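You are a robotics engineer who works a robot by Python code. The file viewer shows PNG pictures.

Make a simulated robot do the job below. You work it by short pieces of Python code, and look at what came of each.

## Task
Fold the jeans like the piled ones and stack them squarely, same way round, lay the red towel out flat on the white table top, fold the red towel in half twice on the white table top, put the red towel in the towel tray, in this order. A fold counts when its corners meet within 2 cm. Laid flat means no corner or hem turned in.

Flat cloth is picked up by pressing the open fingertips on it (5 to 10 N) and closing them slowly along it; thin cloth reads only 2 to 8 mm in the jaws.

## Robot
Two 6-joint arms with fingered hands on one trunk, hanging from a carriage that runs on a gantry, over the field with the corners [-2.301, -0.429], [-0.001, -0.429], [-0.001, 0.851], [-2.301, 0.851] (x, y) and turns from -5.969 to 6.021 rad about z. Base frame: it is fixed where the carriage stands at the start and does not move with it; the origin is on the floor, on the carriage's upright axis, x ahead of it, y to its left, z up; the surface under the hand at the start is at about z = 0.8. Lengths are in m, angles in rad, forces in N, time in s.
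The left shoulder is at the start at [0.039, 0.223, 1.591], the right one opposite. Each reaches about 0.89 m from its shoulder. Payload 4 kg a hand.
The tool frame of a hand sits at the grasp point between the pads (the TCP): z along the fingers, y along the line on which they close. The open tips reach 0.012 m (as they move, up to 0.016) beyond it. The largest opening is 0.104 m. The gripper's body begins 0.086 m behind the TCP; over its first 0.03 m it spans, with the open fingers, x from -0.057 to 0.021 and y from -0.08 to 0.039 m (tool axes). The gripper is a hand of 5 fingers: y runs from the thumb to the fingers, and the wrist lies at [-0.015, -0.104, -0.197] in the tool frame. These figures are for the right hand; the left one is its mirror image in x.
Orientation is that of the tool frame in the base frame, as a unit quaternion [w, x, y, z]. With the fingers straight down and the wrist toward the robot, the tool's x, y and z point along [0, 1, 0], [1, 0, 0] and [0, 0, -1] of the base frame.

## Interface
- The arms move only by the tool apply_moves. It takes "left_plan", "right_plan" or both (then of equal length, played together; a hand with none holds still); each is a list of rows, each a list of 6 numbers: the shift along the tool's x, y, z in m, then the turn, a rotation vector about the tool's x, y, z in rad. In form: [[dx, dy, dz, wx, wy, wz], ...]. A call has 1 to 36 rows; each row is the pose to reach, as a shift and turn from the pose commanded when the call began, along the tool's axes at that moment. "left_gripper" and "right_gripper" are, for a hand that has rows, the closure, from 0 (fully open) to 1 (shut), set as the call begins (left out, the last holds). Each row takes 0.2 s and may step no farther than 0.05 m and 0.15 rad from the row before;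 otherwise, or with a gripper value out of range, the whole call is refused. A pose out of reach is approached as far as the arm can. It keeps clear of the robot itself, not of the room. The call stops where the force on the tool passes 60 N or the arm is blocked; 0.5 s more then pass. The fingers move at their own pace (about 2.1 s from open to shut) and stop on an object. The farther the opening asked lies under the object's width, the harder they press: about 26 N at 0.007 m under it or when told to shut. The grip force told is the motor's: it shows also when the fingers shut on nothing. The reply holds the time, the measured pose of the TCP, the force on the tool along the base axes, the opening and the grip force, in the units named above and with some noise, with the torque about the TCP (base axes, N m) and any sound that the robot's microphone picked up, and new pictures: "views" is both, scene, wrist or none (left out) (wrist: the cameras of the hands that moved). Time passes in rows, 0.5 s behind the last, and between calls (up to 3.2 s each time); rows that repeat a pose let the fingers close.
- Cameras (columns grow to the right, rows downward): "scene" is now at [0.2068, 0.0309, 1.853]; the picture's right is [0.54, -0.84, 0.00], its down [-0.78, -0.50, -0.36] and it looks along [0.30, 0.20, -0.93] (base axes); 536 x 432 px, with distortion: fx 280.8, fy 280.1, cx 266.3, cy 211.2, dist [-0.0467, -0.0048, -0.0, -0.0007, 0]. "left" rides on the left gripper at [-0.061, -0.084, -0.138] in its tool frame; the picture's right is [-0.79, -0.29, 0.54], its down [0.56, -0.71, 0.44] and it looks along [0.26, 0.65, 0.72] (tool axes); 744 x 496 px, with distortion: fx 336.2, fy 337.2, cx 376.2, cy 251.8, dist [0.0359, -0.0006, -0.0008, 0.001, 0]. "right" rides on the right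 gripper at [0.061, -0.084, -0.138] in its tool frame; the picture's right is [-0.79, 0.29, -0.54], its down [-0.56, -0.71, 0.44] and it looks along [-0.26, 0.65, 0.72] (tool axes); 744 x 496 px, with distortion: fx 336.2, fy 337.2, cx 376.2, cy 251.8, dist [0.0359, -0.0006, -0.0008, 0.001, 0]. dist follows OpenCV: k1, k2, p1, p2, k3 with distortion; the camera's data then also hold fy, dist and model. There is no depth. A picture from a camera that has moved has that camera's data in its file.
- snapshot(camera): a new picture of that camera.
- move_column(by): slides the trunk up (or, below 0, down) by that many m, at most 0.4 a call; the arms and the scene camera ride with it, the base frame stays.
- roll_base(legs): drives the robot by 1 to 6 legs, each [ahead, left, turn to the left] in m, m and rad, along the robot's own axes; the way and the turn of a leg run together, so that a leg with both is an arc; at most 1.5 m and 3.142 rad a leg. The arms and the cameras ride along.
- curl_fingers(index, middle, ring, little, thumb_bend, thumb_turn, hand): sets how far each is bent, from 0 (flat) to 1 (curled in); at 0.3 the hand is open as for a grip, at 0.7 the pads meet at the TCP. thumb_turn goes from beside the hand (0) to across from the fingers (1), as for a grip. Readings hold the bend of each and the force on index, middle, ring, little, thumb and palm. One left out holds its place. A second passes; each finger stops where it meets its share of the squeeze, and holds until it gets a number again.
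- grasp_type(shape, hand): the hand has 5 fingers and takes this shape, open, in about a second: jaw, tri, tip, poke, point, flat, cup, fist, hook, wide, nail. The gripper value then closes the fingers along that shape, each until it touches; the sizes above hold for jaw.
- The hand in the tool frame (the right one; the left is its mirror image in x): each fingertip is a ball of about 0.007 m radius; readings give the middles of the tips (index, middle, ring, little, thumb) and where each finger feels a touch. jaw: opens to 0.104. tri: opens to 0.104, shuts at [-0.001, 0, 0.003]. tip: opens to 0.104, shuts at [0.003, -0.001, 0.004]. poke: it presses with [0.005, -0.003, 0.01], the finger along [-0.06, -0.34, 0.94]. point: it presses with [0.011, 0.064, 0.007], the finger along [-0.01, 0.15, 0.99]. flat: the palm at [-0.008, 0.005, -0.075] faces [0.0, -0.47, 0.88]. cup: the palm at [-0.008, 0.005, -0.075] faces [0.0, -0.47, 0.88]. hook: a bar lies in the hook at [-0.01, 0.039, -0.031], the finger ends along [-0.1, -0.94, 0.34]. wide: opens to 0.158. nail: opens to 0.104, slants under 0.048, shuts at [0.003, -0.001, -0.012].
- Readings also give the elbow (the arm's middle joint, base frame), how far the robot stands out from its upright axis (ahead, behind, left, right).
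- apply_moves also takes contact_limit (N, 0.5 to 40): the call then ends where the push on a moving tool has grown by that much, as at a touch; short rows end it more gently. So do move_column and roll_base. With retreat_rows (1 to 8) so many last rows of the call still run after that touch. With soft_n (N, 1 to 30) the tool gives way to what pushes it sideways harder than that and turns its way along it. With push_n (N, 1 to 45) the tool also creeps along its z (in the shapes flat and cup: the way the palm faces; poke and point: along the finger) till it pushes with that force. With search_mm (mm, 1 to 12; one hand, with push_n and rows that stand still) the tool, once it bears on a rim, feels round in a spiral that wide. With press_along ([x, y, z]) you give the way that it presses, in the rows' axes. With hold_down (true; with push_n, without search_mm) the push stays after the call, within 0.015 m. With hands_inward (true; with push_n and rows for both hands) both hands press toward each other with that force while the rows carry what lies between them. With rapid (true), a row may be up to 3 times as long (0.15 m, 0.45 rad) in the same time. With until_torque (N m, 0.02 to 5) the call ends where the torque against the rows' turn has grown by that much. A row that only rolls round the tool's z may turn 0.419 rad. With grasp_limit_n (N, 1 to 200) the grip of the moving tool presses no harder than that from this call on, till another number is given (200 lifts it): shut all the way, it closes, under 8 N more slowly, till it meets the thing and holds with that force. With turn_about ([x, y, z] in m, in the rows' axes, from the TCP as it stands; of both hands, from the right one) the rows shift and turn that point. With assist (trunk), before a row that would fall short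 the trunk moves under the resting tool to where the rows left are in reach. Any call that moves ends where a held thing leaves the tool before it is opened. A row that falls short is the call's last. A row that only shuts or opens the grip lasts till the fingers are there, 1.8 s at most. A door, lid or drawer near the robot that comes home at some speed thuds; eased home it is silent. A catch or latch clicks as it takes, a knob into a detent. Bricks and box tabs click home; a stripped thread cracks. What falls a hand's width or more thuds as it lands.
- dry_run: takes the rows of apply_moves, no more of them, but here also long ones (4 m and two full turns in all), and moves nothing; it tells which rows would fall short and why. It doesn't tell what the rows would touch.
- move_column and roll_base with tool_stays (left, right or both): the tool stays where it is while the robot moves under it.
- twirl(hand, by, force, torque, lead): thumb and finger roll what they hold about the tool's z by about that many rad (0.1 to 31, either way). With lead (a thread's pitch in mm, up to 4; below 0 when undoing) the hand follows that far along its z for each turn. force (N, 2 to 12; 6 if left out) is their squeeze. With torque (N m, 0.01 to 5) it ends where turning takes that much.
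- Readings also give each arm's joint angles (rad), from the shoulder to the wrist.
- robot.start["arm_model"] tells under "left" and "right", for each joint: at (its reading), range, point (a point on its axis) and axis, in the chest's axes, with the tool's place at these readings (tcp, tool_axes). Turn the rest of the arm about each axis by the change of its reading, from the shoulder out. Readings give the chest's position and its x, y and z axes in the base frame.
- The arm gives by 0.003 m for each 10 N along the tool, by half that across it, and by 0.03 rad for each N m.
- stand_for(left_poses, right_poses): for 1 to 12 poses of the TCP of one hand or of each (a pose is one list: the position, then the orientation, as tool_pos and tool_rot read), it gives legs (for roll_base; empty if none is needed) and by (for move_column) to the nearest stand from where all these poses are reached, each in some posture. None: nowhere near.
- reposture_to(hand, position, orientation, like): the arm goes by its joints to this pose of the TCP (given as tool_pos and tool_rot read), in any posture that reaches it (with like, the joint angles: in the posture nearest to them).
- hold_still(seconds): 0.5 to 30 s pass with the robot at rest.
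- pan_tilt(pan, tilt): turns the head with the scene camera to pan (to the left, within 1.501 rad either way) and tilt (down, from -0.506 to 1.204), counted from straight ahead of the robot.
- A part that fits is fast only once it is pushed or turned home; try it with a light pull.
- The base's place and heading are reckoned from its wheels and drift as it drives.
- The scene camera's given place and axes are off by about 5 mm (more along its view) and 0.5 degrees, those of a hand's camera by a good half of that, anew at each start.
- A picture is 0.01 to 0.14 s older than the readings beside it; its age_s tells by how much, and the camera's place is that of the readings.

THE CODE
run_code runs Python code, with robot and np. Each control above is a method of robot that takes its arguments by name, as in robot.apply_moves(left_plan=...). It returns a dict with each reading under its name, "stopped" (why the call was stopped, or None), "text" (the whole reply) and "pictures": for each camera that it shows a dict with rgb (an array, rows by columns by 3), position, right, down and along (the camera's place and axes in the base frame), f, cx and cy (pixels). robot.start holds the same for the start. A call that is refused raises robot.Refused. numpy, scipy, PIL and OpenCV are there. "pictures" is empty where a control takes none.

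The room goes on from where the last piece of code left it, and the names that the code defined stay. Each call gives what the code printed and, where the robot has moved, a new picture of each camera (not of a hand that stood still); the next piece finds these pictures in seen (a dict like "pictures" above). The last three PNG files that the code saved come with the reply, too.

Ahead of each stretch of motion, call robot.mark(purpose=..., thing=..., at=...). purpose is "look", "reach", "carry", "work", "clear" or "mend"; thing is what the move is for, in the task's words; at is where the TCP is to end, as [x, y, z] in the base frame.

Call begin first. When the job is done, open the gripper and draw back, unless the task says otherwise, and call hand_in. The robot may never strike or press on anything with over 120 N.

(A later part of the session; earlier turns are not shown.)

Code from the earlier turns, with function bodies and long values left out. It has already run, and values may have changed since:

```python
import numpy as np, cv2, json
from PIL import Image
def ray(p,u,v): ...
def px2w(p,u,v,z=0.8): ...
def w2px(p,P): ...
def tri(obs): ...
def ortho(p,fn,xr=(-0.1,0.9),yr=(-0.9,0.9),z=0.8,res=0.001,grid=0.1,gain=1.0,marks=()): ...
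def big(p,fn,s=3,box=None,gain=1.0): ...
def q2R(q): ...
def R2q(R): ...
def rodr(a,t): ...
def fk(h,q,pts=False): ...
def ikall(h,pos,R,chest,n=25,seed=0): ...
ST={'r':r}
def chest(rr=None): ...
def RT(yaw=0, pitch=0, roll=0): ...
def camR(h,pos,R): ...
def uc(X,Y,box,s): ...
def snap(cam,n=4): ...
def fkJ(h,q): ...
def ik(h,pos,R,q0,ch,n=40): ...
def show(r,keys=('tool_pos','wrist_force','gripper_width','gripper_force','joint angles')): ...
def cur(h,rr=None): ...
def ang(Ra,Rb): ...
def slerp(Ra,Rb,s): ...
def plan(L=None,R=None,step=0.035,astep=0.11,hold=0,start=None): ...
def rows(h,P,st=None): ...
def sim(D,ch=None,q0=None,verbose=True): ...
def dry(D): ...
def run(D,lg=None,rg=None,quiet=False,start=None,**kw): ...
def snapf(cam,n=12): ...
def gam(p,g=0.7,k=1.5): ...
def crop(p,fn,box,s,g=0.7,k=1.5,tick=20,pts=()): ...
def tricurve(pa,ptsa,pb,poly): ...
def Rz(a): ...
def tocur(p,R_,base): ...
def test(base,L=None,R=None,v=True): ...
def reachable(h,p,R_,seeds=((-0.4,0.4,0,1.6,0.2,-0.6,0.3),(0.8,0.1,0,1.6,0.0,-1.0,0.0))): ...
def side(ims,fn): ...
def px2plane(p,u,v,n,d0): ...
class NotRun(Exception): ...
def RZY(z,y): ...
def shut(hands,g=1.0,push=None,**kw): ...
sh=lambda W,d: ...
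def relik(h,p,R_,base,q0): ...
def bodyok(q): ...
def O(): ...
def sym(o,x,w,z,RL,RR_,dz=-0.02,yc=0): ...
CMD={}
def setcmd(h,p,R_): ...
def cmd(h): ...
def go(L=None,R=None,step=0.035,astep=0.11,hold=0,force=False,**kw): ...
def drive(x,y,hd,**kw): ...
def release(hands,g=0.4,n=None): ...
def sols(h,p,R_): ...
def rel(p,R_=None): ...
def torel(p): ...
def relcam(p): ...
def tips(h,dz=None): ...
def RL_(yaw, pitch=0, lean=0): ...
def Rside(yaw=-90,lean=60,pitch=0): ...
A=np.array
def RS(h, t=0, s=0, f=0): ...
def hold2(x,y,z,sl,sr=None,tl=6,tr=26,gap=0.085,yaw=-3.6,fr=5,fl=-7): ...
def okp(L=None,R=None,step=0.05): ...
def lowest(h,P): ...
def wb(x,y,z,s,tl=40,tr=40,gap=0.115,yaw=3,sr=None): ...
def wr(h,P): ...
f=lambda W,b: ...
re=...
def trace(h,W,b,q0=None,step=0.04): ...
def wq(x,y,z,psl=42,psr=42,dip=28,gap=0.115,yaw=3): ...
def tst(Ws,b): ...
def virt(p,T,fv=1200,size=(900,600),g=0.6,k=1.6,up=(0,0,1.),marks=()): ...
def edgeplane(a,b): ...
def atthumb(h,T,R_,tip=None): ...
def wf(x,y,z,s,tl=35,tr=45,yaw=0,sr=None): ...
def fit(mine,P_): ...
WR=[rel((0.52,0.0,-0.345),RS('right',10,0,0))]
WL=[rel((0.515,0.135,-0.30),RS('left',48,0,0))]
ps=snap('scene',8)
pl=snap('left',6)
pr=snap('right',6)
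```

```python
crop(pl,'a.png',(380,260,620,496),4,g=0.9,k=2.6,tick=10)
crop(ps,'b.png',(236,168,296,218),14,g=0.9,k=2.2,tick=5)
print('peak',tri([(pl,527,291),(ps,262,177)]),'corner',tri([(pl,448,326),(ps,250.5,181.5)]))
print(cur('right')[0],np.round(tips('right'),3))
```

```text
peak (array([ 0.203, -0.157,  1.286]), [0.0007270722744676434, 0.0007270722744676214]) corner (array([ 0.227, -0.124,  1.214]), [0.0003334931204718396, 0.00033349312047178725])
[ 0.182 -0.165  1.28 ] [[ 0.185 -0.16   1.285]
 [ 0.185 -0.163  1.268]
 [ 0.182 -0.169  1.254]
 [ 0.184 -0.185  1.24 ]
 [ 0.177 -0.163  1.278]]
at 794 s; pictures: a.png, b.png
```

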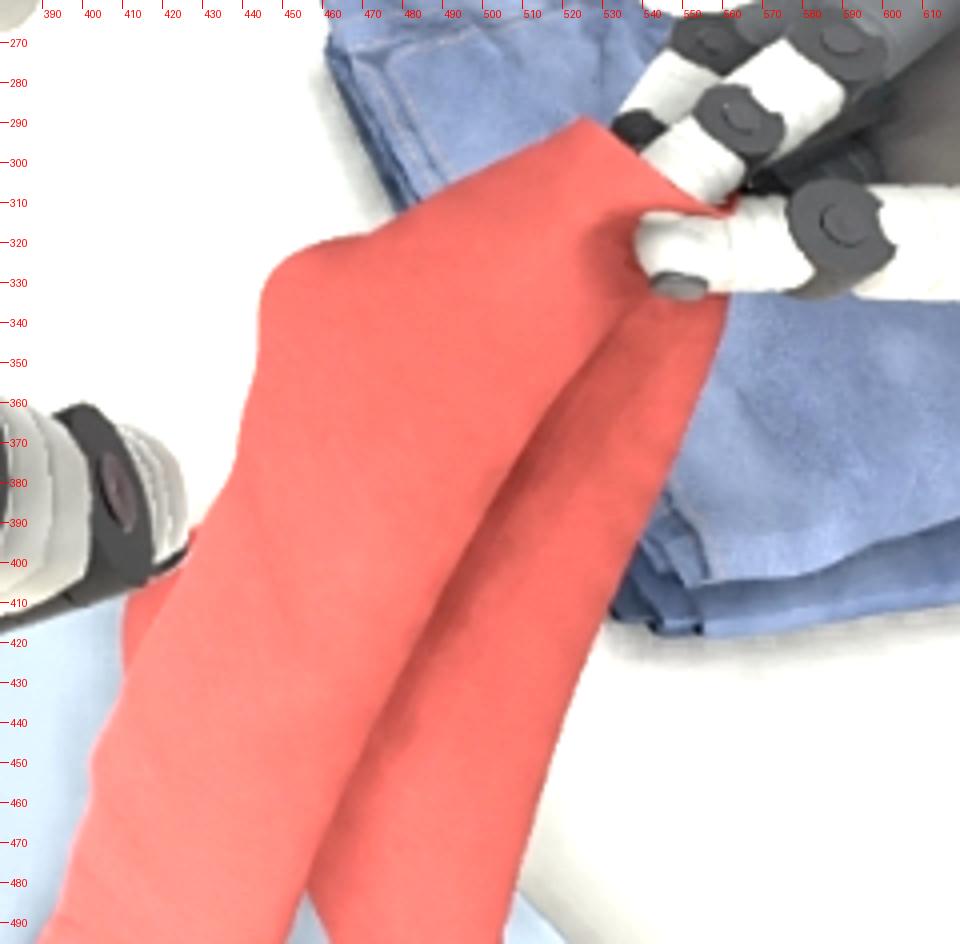

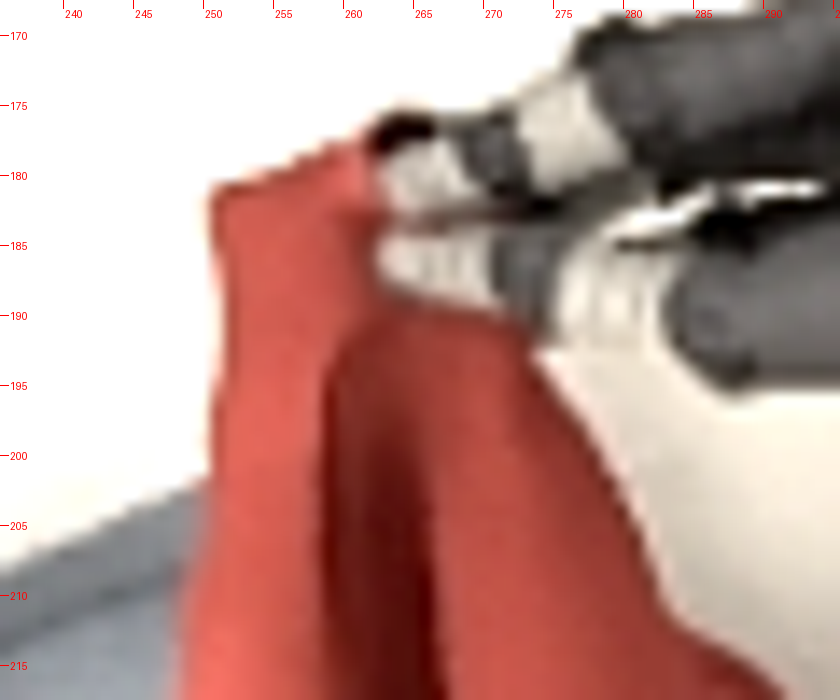

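```python
import time
ps=snap('scene',6); pl=snap('left',4); pr=snap('right',4)
I=Image.fromarray(gam(ps,0.7,1.3)['rgb']).resize((1340,1080),Image.BICUBIC); I.save('s.png')
Image.fromarray(gam(pl,0.6,1.4)['rgb']).resize((1116,744),Image.BICUBIC).save('l.png')
Image.fromarray(gam(pr,0.6,1.4)['rgb']).resize((1116,744),Image.BICUBIC).save('r.png')
print(ST['r']['text'])
```

```text
t: 791.8
left_tool_pos: [0.1782, -0.0307, 1.3256]
left_tool_rot: [0.252, 0.657, 0.665, -0.252]
left_wrist_force: [-0.9, 0.1, -0.7]
left_mean force: [-0.09, -0.2, -0.54]
left_wrist_torque: [0.02, -0.02, -0.02]
left_gripper_width: 0.0544
left_gripper_force: 0.2
left_shape: jaw
left_bend: [0.48, 0.48, 0.48, 0.48, 0.49, 1.0]
left_finger forces: [0.1, 0.0, 0.0, 0.0, 0.0, 0.0]
left_fingertips: [[-0.009, 0.0357, 0.0039], [0.0103, 0.0362, 0.0033], [0.0294, 0.0357, 0.0007], [0.0508, 0.0365, -0.0124], [0.0001, -0.0365, 0.0026]]
left_joint angles: [0.218, 0.009, 0.0, 2.11, 0.567, -1.541, 0.48]
left_elbow: [-0.1927, 0.0573, 1.2991]
right_tool_pos: [0.1822, -0.1652, 1.2799]
right_tool_rot: [-0.454, 0.539, 0.548, 0.45]
right_wrist_force: [-0.5, 0.3, 0.3]
right_mean force: [0.07, 0.31, -0.51]
right_wrist_torque: [-0.06, -0.01, 0.05]
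right_gripper_width: 0.0001
right_gripper_force: 25.8
right_shape: jaw
right_bend: [0.7, 0.71, 0.72, 0.72, 0.7, 1.0]
right_finger forces: [0.0, 0.1, 0.0, 0.0, 0.1, 0.1]
right_fingertips: [[0.0061, 0.0025, 0.0038], [-0.0109, 0.0025, 0.0047], [-0.0264, -0.0001, 0.0008], [-0.0428, 0.0016, -0.0122], [-0.0014, -0.005, 0.0029]]
right_joint angles: [0.075, -0.166, 0.0, 1.808, 1.037, -1.054, 0.337]
right_elbow: [-0.2407, -0.335, 1.2907]
left joints allow a turn about the tool's z of: [2.094, -0.524]
right joints allow a turn about the tool's z of: [0.0, -1.92]
trunk travel left (down, up): [-0.799, 0.001]
robot x, y, heading: [-0.335, -0.1706, 0.009]
stands out: [0.585, 0.094, 0.325, 0.287]
chest position: [-0.3355, -0.171, 1.6274]
chest axes: [[1.0, 0.0071, 0.0], [-0.0071, 1.0, 0.0], [0.0, 0.0, 1.0]]
head pan, tilt: [-0.002, 1.201]
at 794 s; pictures: s.png, l.png, r.png
```

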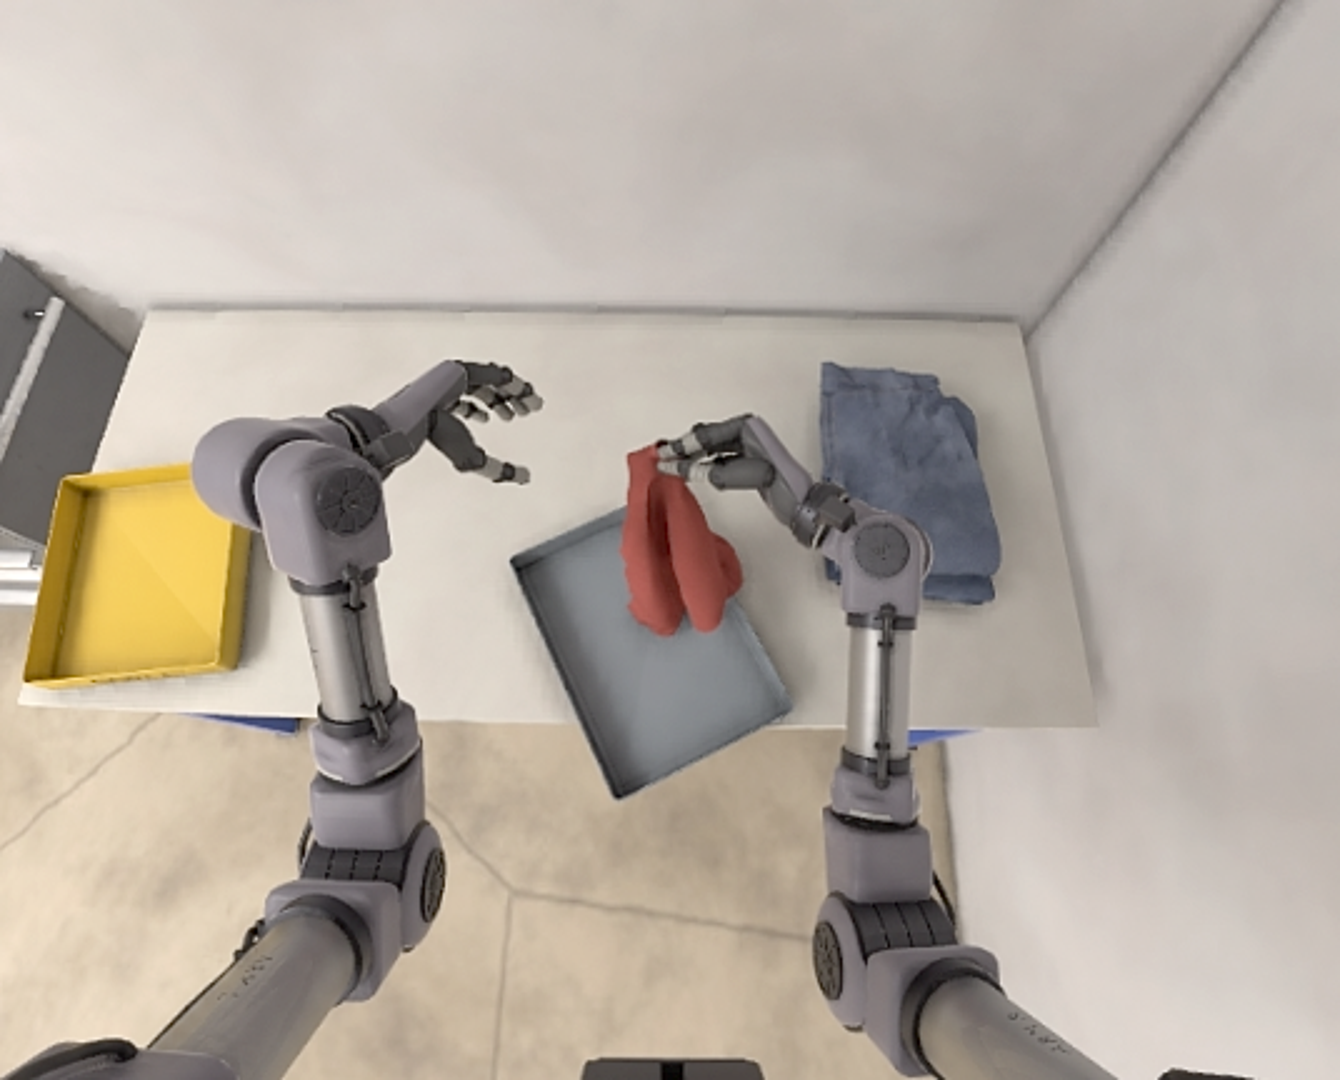

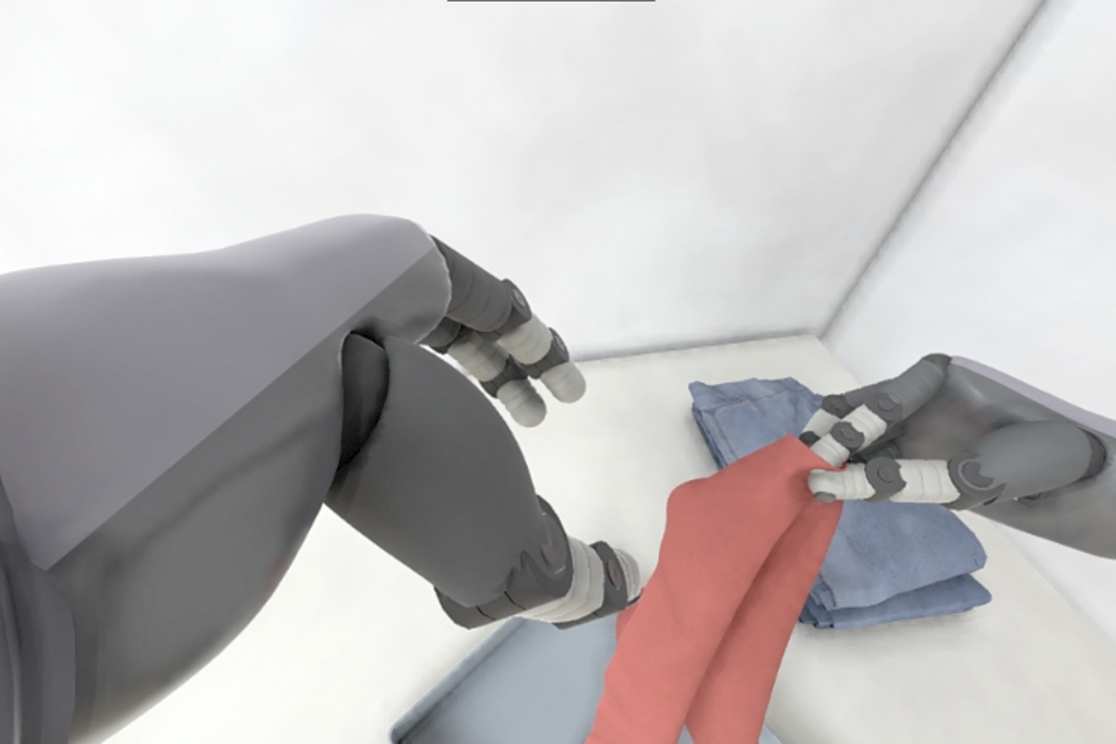

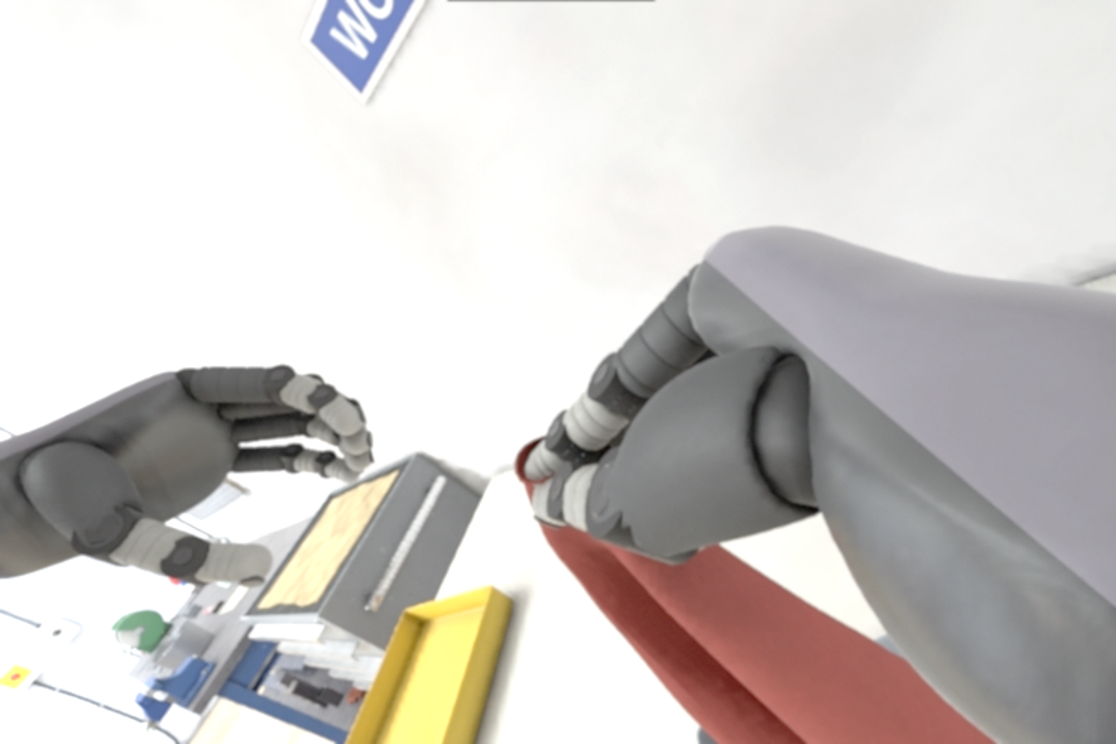

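```python
I1=crop(ps,'c1.png',(190,170,330,330),7,tick=10)
for n,(u,v) in dict(P1=(204.2,223.8),P2=(247,319),P3=(316,282.5)).items(): print(n,px2w(ps,u,v,0.865).round(3))
G=A([0.052,-0.015,0.84]); Rg=RT(-63,0,0)
for pit in (0,10,20):
    Rg=RT(-63,pit,0)
    print(pit,wr('left',(G,Rg)),okp(L=[(A([0.06,0.0,1.05]),Rg),(G+A([0,0,0.08]),Rg),(G,Rg)]))
```

```text
P1 [0.224 0.072 0.865]
P2 [-0.12  -0.103  0.865]
P3 [ 0.004 -0.346  0.865]
0 [0.018 0.084 1.037] left hand would fall short: row 13 (row 13: the arm is stretched; short by 0.005 m and 0.0 rad; the last pose is in reach with the trunk moved by -0.1 m; with assist the robot looks for a place from which the rows are in reach)
10 [0.003 0.114 1.016] left hand would fall short: row 13 (row 13: the arm is stretched; short by 0.019 m and 0.0 rad; the last pose is in reach with the trunk moved by -0.1 m; with assist the robot looks for a place from which the rows are in reach)
20 [-0.01   0.139  0.99 ] left hand would fall short: row 13 (row 13: the arm is stretched; short by 0.042 m and 0.0 rad; the last pose is in reach with the trunk moved by -0.1 m; with assist the robot looks for a place from which the rows are in reach)
at 794 s; pictures: scene, c1.png
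```

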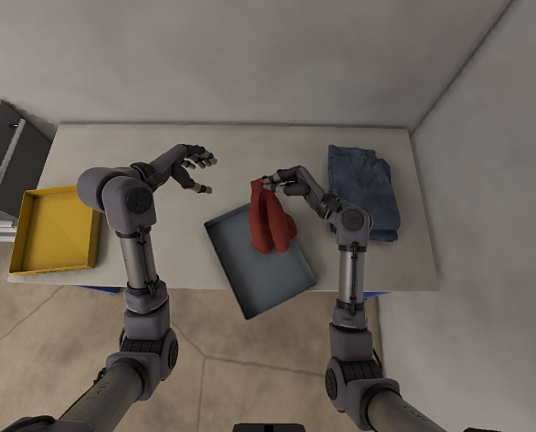

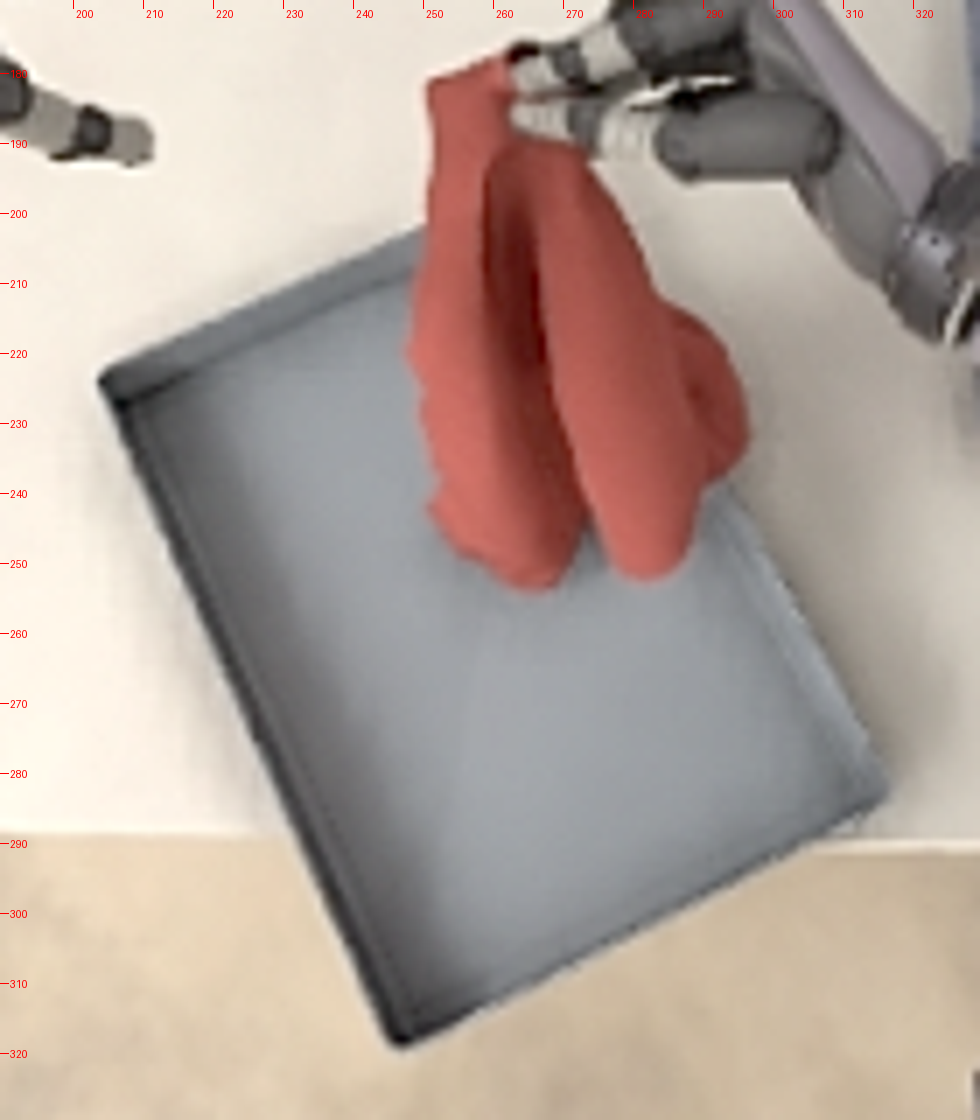

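```python
Rg=RT(-63,0,0); G=A([0.052,-0.015,0.84])
robot.mark(purpose='mend',thing='grey tray',at=[0.052,-0.015,0.84])
r=robot.move_column(by=-0.08,tool_stays='right'); ST['r']=r; CMD.clear(); show(r)
r=go(L=[(A([0.08,0.0,1.05]),Rg),(G+A([0,0,0.07]),Rg)],step=0.045,astep=0.14,lg=0.5)
pl=snap('left',4); ps=snap('scene',4)
crop(pl,'l.png',(0,0,744,496),1.6,g=0.6,tick=50,pts=[(0.224,0.072,0.865),(-0.12,-0.103,0.865),(0.052,-0.015,0.865)])
```

```text
t 794.9 stopped None base [-0.335, -0.1706, 0.009] chest z 1.5889
  left [[0.1791, -0.031, 1.2852], [-0.4, 0.5, 0.2], 0.0544, 0.2, [0.213, 0.009, 0.0, 2.107, 0.567, -1.534, 0.476]]
  right [[0.1823, -0.1653, 1.2797], [-0.1, 0.2, 0.3], 0.0001, 26.4, [0.089, -0.19, 0.0, 1.901, 0.972, -1.112, 0.438]]
  > right hand out of reach, approached as far as the arm can: row 1
t 798.1 stopped None base [-0.335, -0.1706, 0.009] chest z 1.5889
  left [[0.0522, -0.0162, 0.9113], [-0.6, 0.2, -0.3], 0.0523, 0.1, [0.003, -0.045, 0.0, 1.333, 0.602, -1.101, -1.328]]
  right [[0.1824, -0.1653, 1.28], [-1.3, 0.5, -0.8], 0.0001, 25.8, [0.089, -0.192, 0.0, 1.902, 0.972, -1.114, 0.438]]
  > left joints allow a turn about the tool's z of: [1.571, -0.698]
at 798 s; pictures: scene, left, l.png
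```

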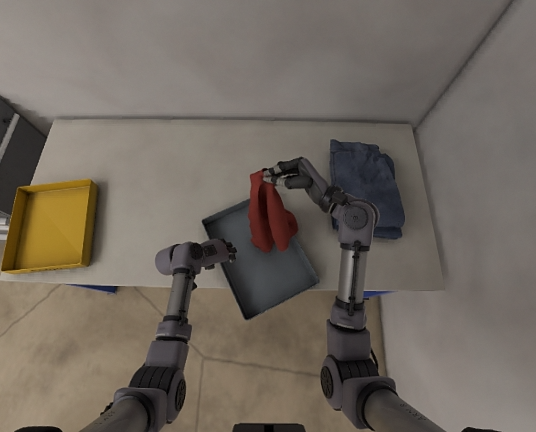

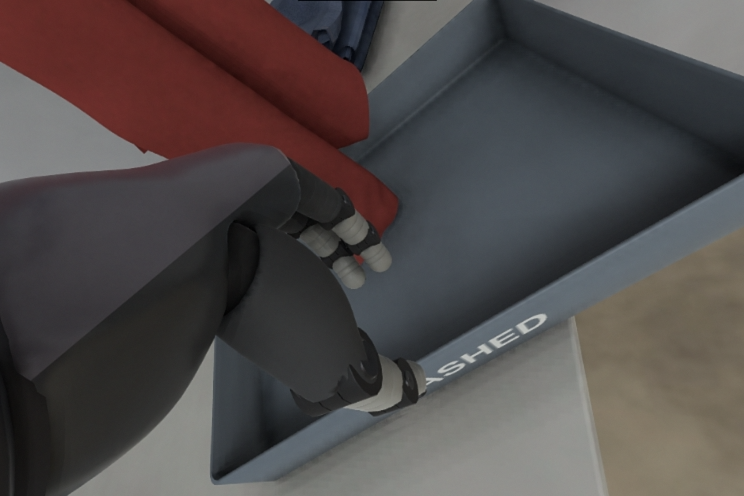

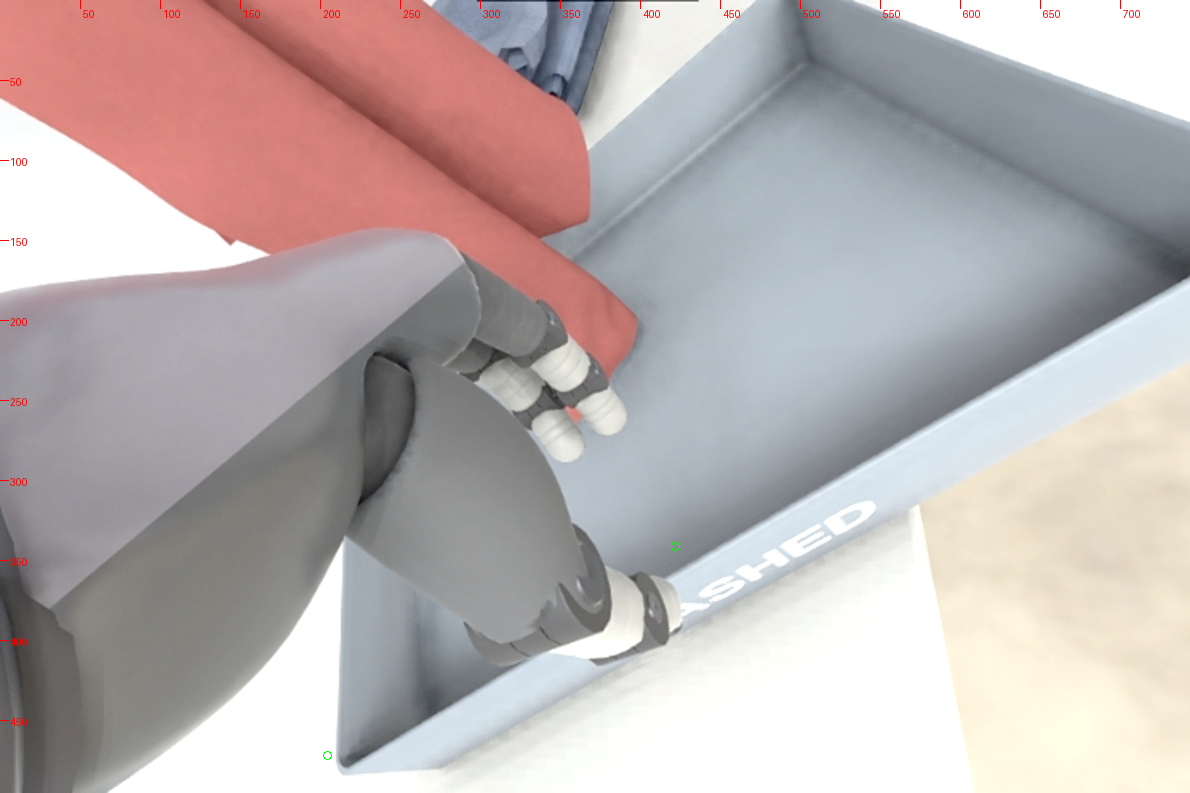

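```python
crop(ps,'c1.png',(190,170,330,330),7,tick=10)
print(tri([(ps,202.3,219.7),(pl,213,480)]))
for z in (0.85,0.857,0.865):
    print(z,px2w(pl,213,480,z).round(3),px2w(pl,743,175,z).round(3),px2w(pl,420,361,z).round(3))
print('floor corner P3', px2w(pl,504,39,0.806).round(3))
```

```text
(array([0.233, 0.077, 0.849]), [0.0015354173706899356, 0.001535417370689875])
0.85 [0.232 0.079 0.85 ] [-0.104 -0.092  0.85 ] [ 0.06  -0.007  0.85 ]
0.857 [0.223 0.077 0.857] [-0.101 -0.088  0.857] [ 0.057 -0.005  0.857]
0.865 [0.211 0.075 0.865] [-0.099 -0.082  0.865] [ 0.052 -0.004  0.865]
floor corner P3 [-0.001 -0.356  0.806]
at 798 s; pictures: c1.png
```

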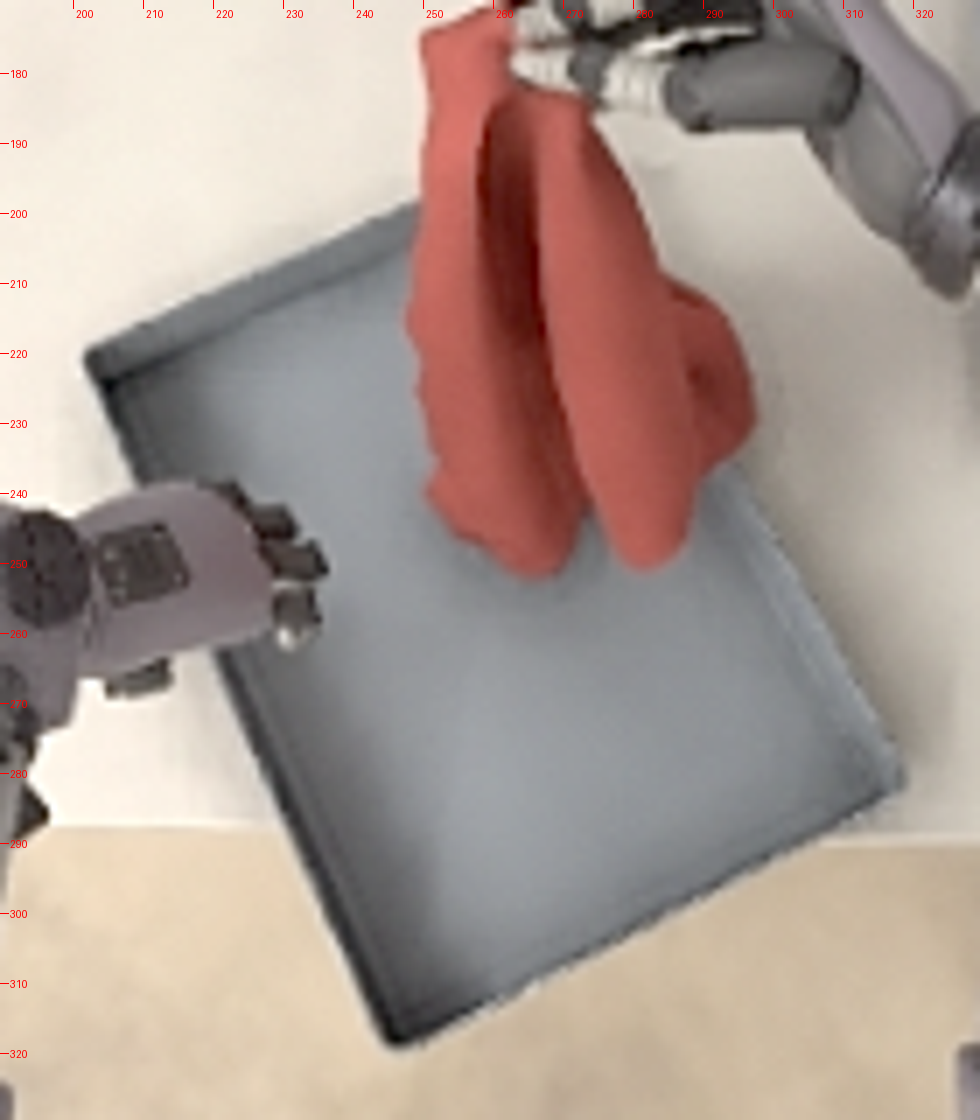

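```python
G=A([0.055,-0.011,0.829])
r=go(L=[(G,Rg)],step=0.03,lg=0.62,contact_limit=6)
r=shut(['left']); show(r)
print(r['left_finger forces'],r['left_fingertips'])
```

```text
t 801.9 stopped None base [-0.335, -0.1706, 0.009] chest z 1.5867
  left [[0.0565, -0.014, 0.8293], [-0.4, 0.0, -0.2], 0.0391, 0.0, [0.206, -0.017, 0.0, 0.796, 0.78, -0.845, -1.59]]
  right [[0.1823, -0.1652, 1.28], [-0.5, -0.8, 0.1], 0.0001, 26.2, [0.089, -0.192, 0.0, 1.908, 0.967, -1.117, 0.443]]
  > left joints allow a turn about the tool's z of: [0.349, -0.698]
t 804.5 stopped None base [-0.335, -0.1706, 0.009] chest z 1.5867
  left [[0.0561, -0.0142, 0.829], [0.0, -0.5, -0.6], 0.0, 26.2, [0.208, -0.017, 0.0, 0.792, 0.782, -0.846, -1.597]]
  right [[0.1823, -0.1654, 1.2799], [0.4, 0.3, 0.2], 0.0001, 25.7, [0.089, -0.192, 0.0, 1.906, 0.967, -1.117, 0.443]]
  > left joints allow a turn about the tool's z of: [0.349, -0.698]
[11.5, 6.0, 4.6, 2.0, 24.0, 0.1] [[-0.0061, 0.0015, 0.0027], [0.0099, 0.0019, 0.0028], [0.0258, 0.0022, 0.0007], [0.0439, 0.0019, -0.012], [0.0005, -0.01, 0.0019]]
at 804 s; pictures: scene, left
```

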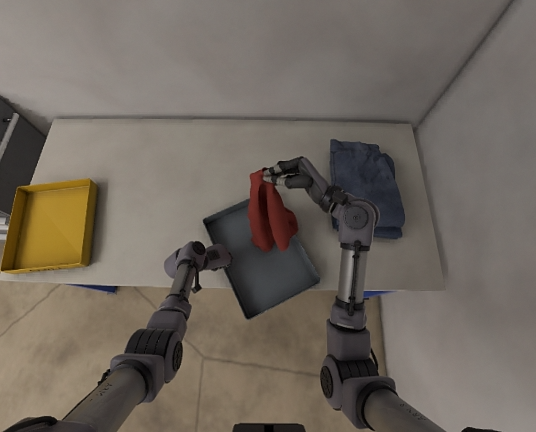

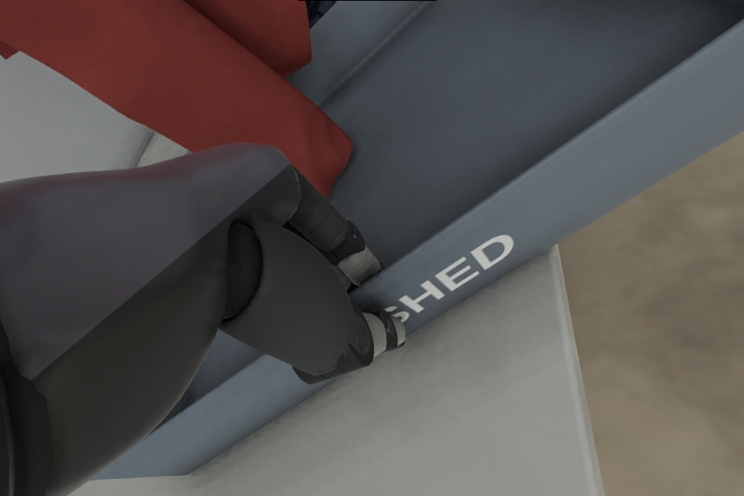

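```python
robot.mark(purpose='mend',thing='grey tray',at=[0.19,0.236,0.829])
r=drive(-0.2,0.08,0.009); CMD.clear(); show(r)
ps=snap('scene',4); crop(ps,'c1.png',(170,150,350,330),6,tick=10)
```

```text
t 806.9 stopped None base [-0.1999, 0.0756, 0.009] chest z 1.5871
  left [[0.1912, 0.2374, 0.8293], [-0.9, 0.0, -0.2], 0.0, 26.1, [0.208, -0.017, 0.0, 0.792, 0.782, -0.846, -1.595]]
  right [[0.3193, 0.0833, 1.2797], [0.6, 0.3, -0.2], 0.0001, 25.9, [0.089, -0.192, 0.0, 1.906, 0.969, -1.117, 0.443]]
at 807 s; pictures: scene, right, left, c1.png
```

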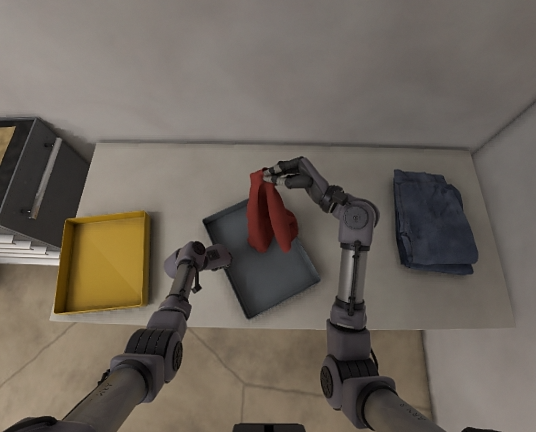

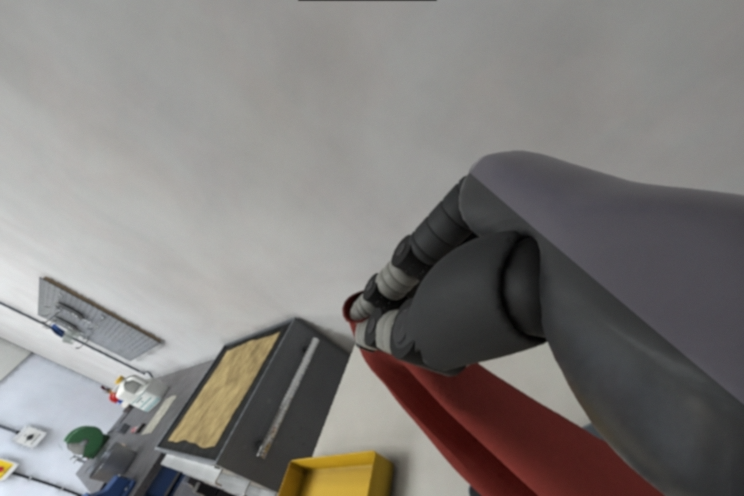

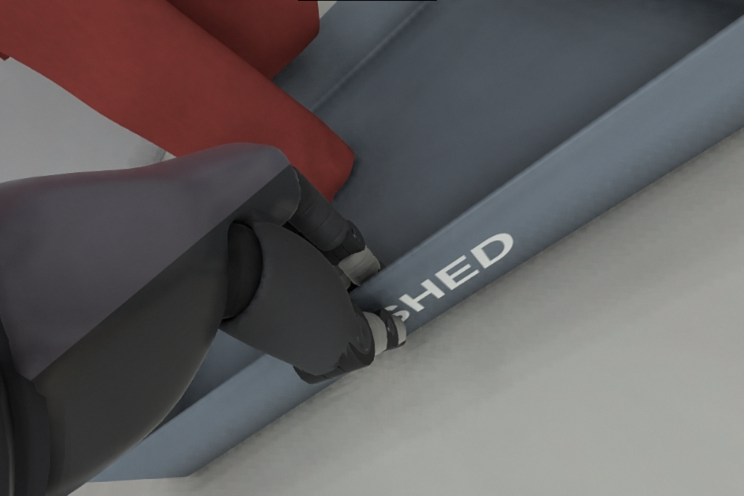

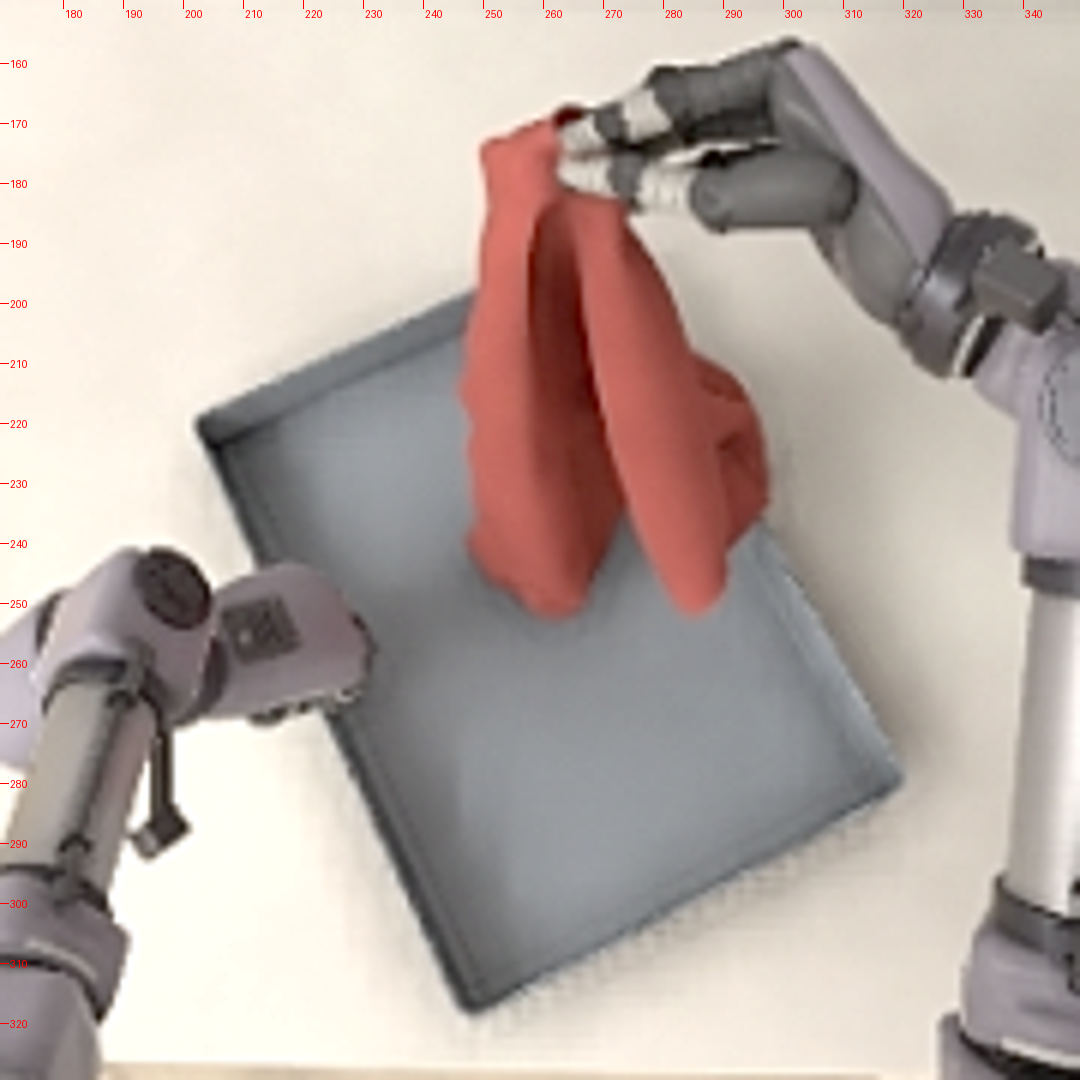

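```python
robot.mark(purpose='mend',thing='red towel',at=[0.36,-0.27,1.27])
W=[(A([0.33,-0.05,1.31]),RS('right',20,0,0)),(A([0.35,-0.27,1.27]),RS('right',45,0,0))]
print(okp(R=W))
r=go(R=W,step=0.03,hold=2)
ps=snap('scene',4); crop(ps,'c1.png',(200,140,400,330),5.5,tick=10)
pr=snap('right',4); crop(pr,'r.png',(0,0,744,496),1.6,g=0.6,tick=50)
print(r['right_mean force'])
```

```text
every row is in reach
t 810.4 stopped None base [-0.1998, 0.0758, 0.009] chest z 1.5871
  left [[0.1914, 0.2377, 0.8293], [0.6, -0.5, 1.3], 0.0, 25.7, [0.206, -0.017, 0.0, 0.794, 0.782, -0.846, -1.595]]
  right [[0.3502, -0.2696, 1.269], [0.3, -0.5, -0.3], 0.0001, 25.7, [0.229, 0.763, 0.0, 1.709, 1.382, -1.112, 0.34]]
  > right joints allow a turn about the tool's z of: [1.222, -1.396]
[0.23, -0.65, -0.47]
at 811 s; pictures: scene, right, c1.png, r.png
```

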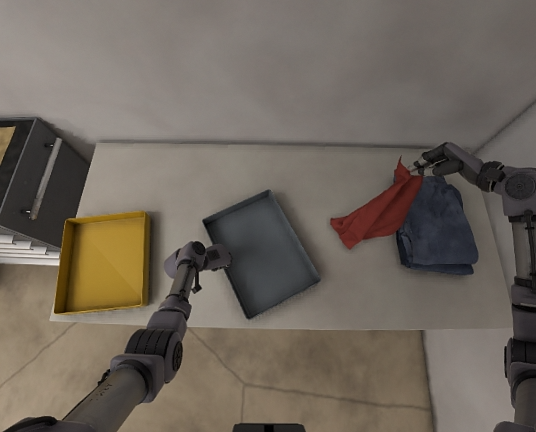

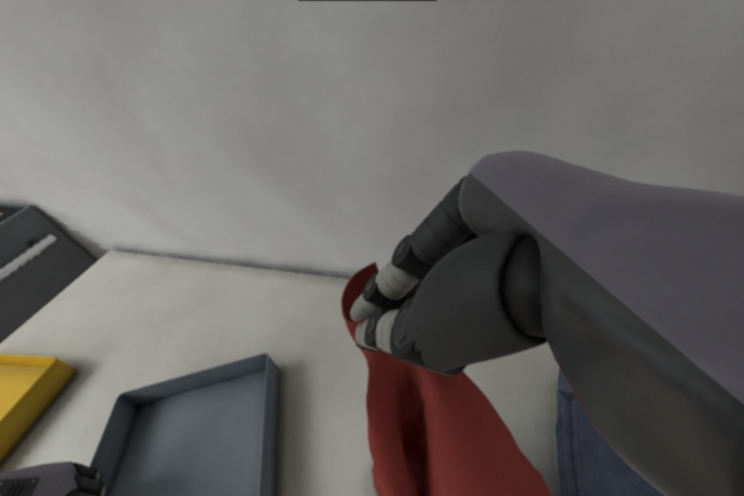

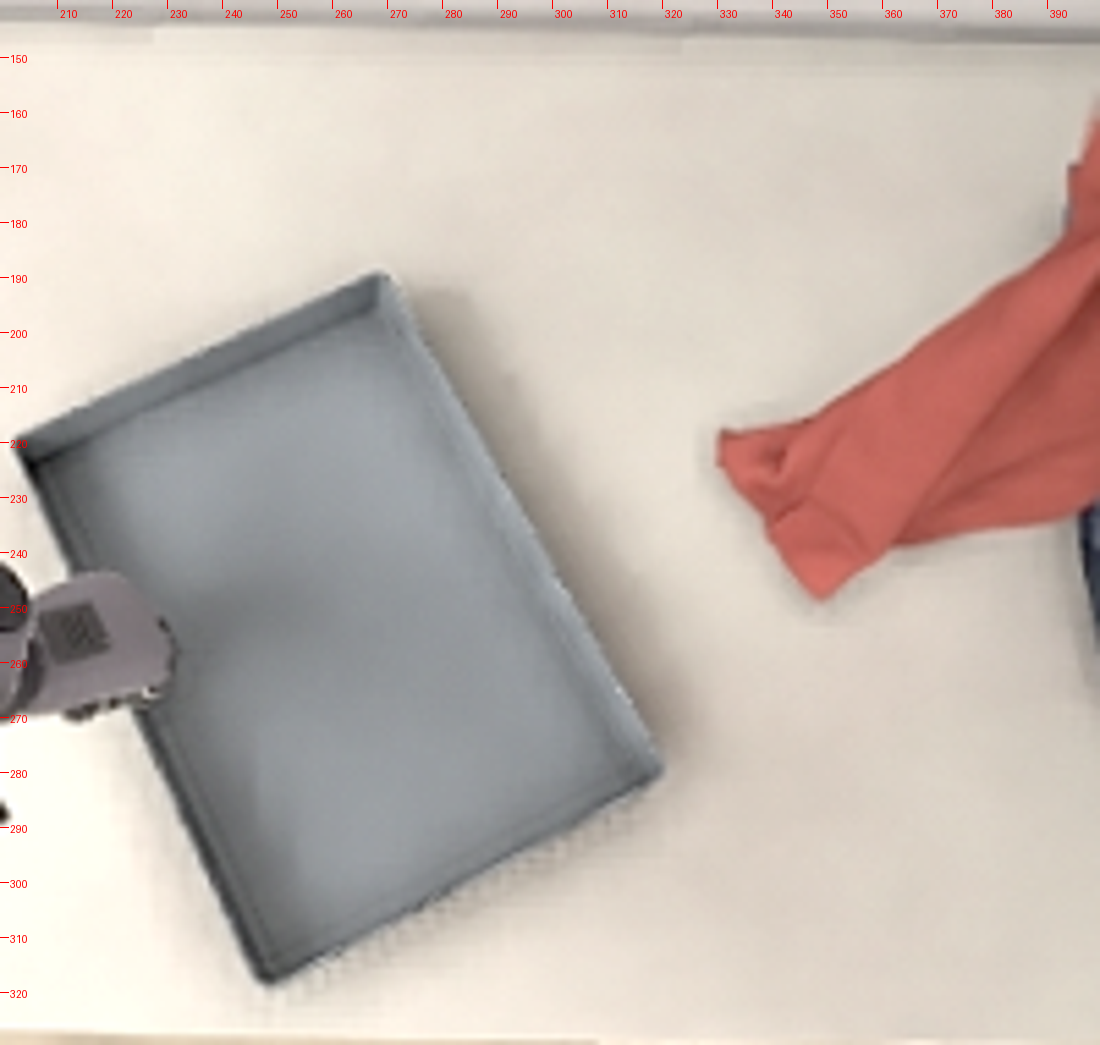

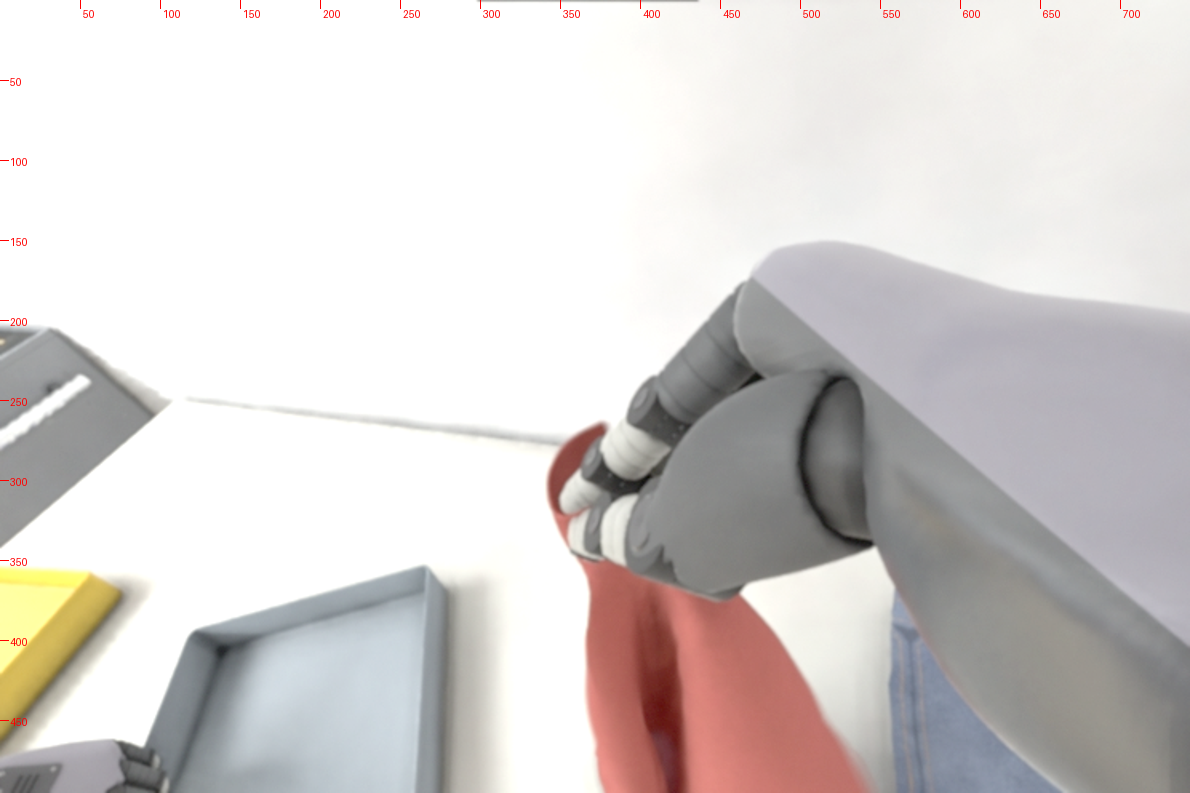

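```python
for n,(u,v) in dict(P1=(202.3,219.6),P2=(247.8,318.3),P3=(320,279.5),P4=(269,189)).items(): print(n,px2w(ps,u,v,0.85).round(3))
G0=cmd('left')[0]; print(G0)
W=[(A([0.205,0.27,G0[2]]),RT(-30,0,0)),(A([0.215,0.30,G0[2]]),RT(4,0,0))]
print(okp(L=W))
```

```text
P1 [0.369 0.325 0.85 ]
P2 [0.019 0.142 0.85 ]
P3 [ 0.149 -0.107  0.85 ]
P4 [0.499 0.073 0.85 ]
[0.191 0.238 0.829]
every row is in reach
at 814 s; pictures: scene
```

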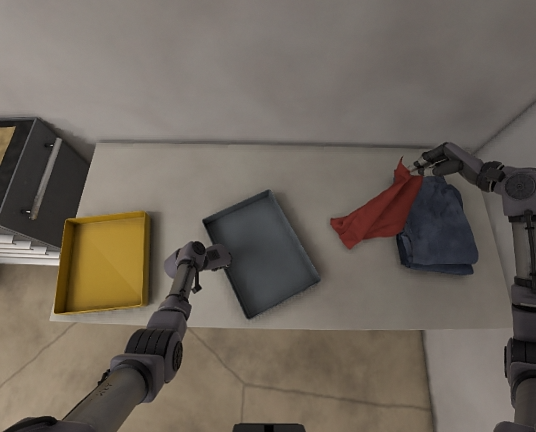

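```python
p0=robot.start['pictures']['scene']
ortho(gam(p0,0.6,1.5),'o.png',xr=(0.2,0.8),yr=(-0.1,0.7),z=0.85,res=0.0008,grid=0.05)
```

```text
at 814 s; pictures: o.png
```

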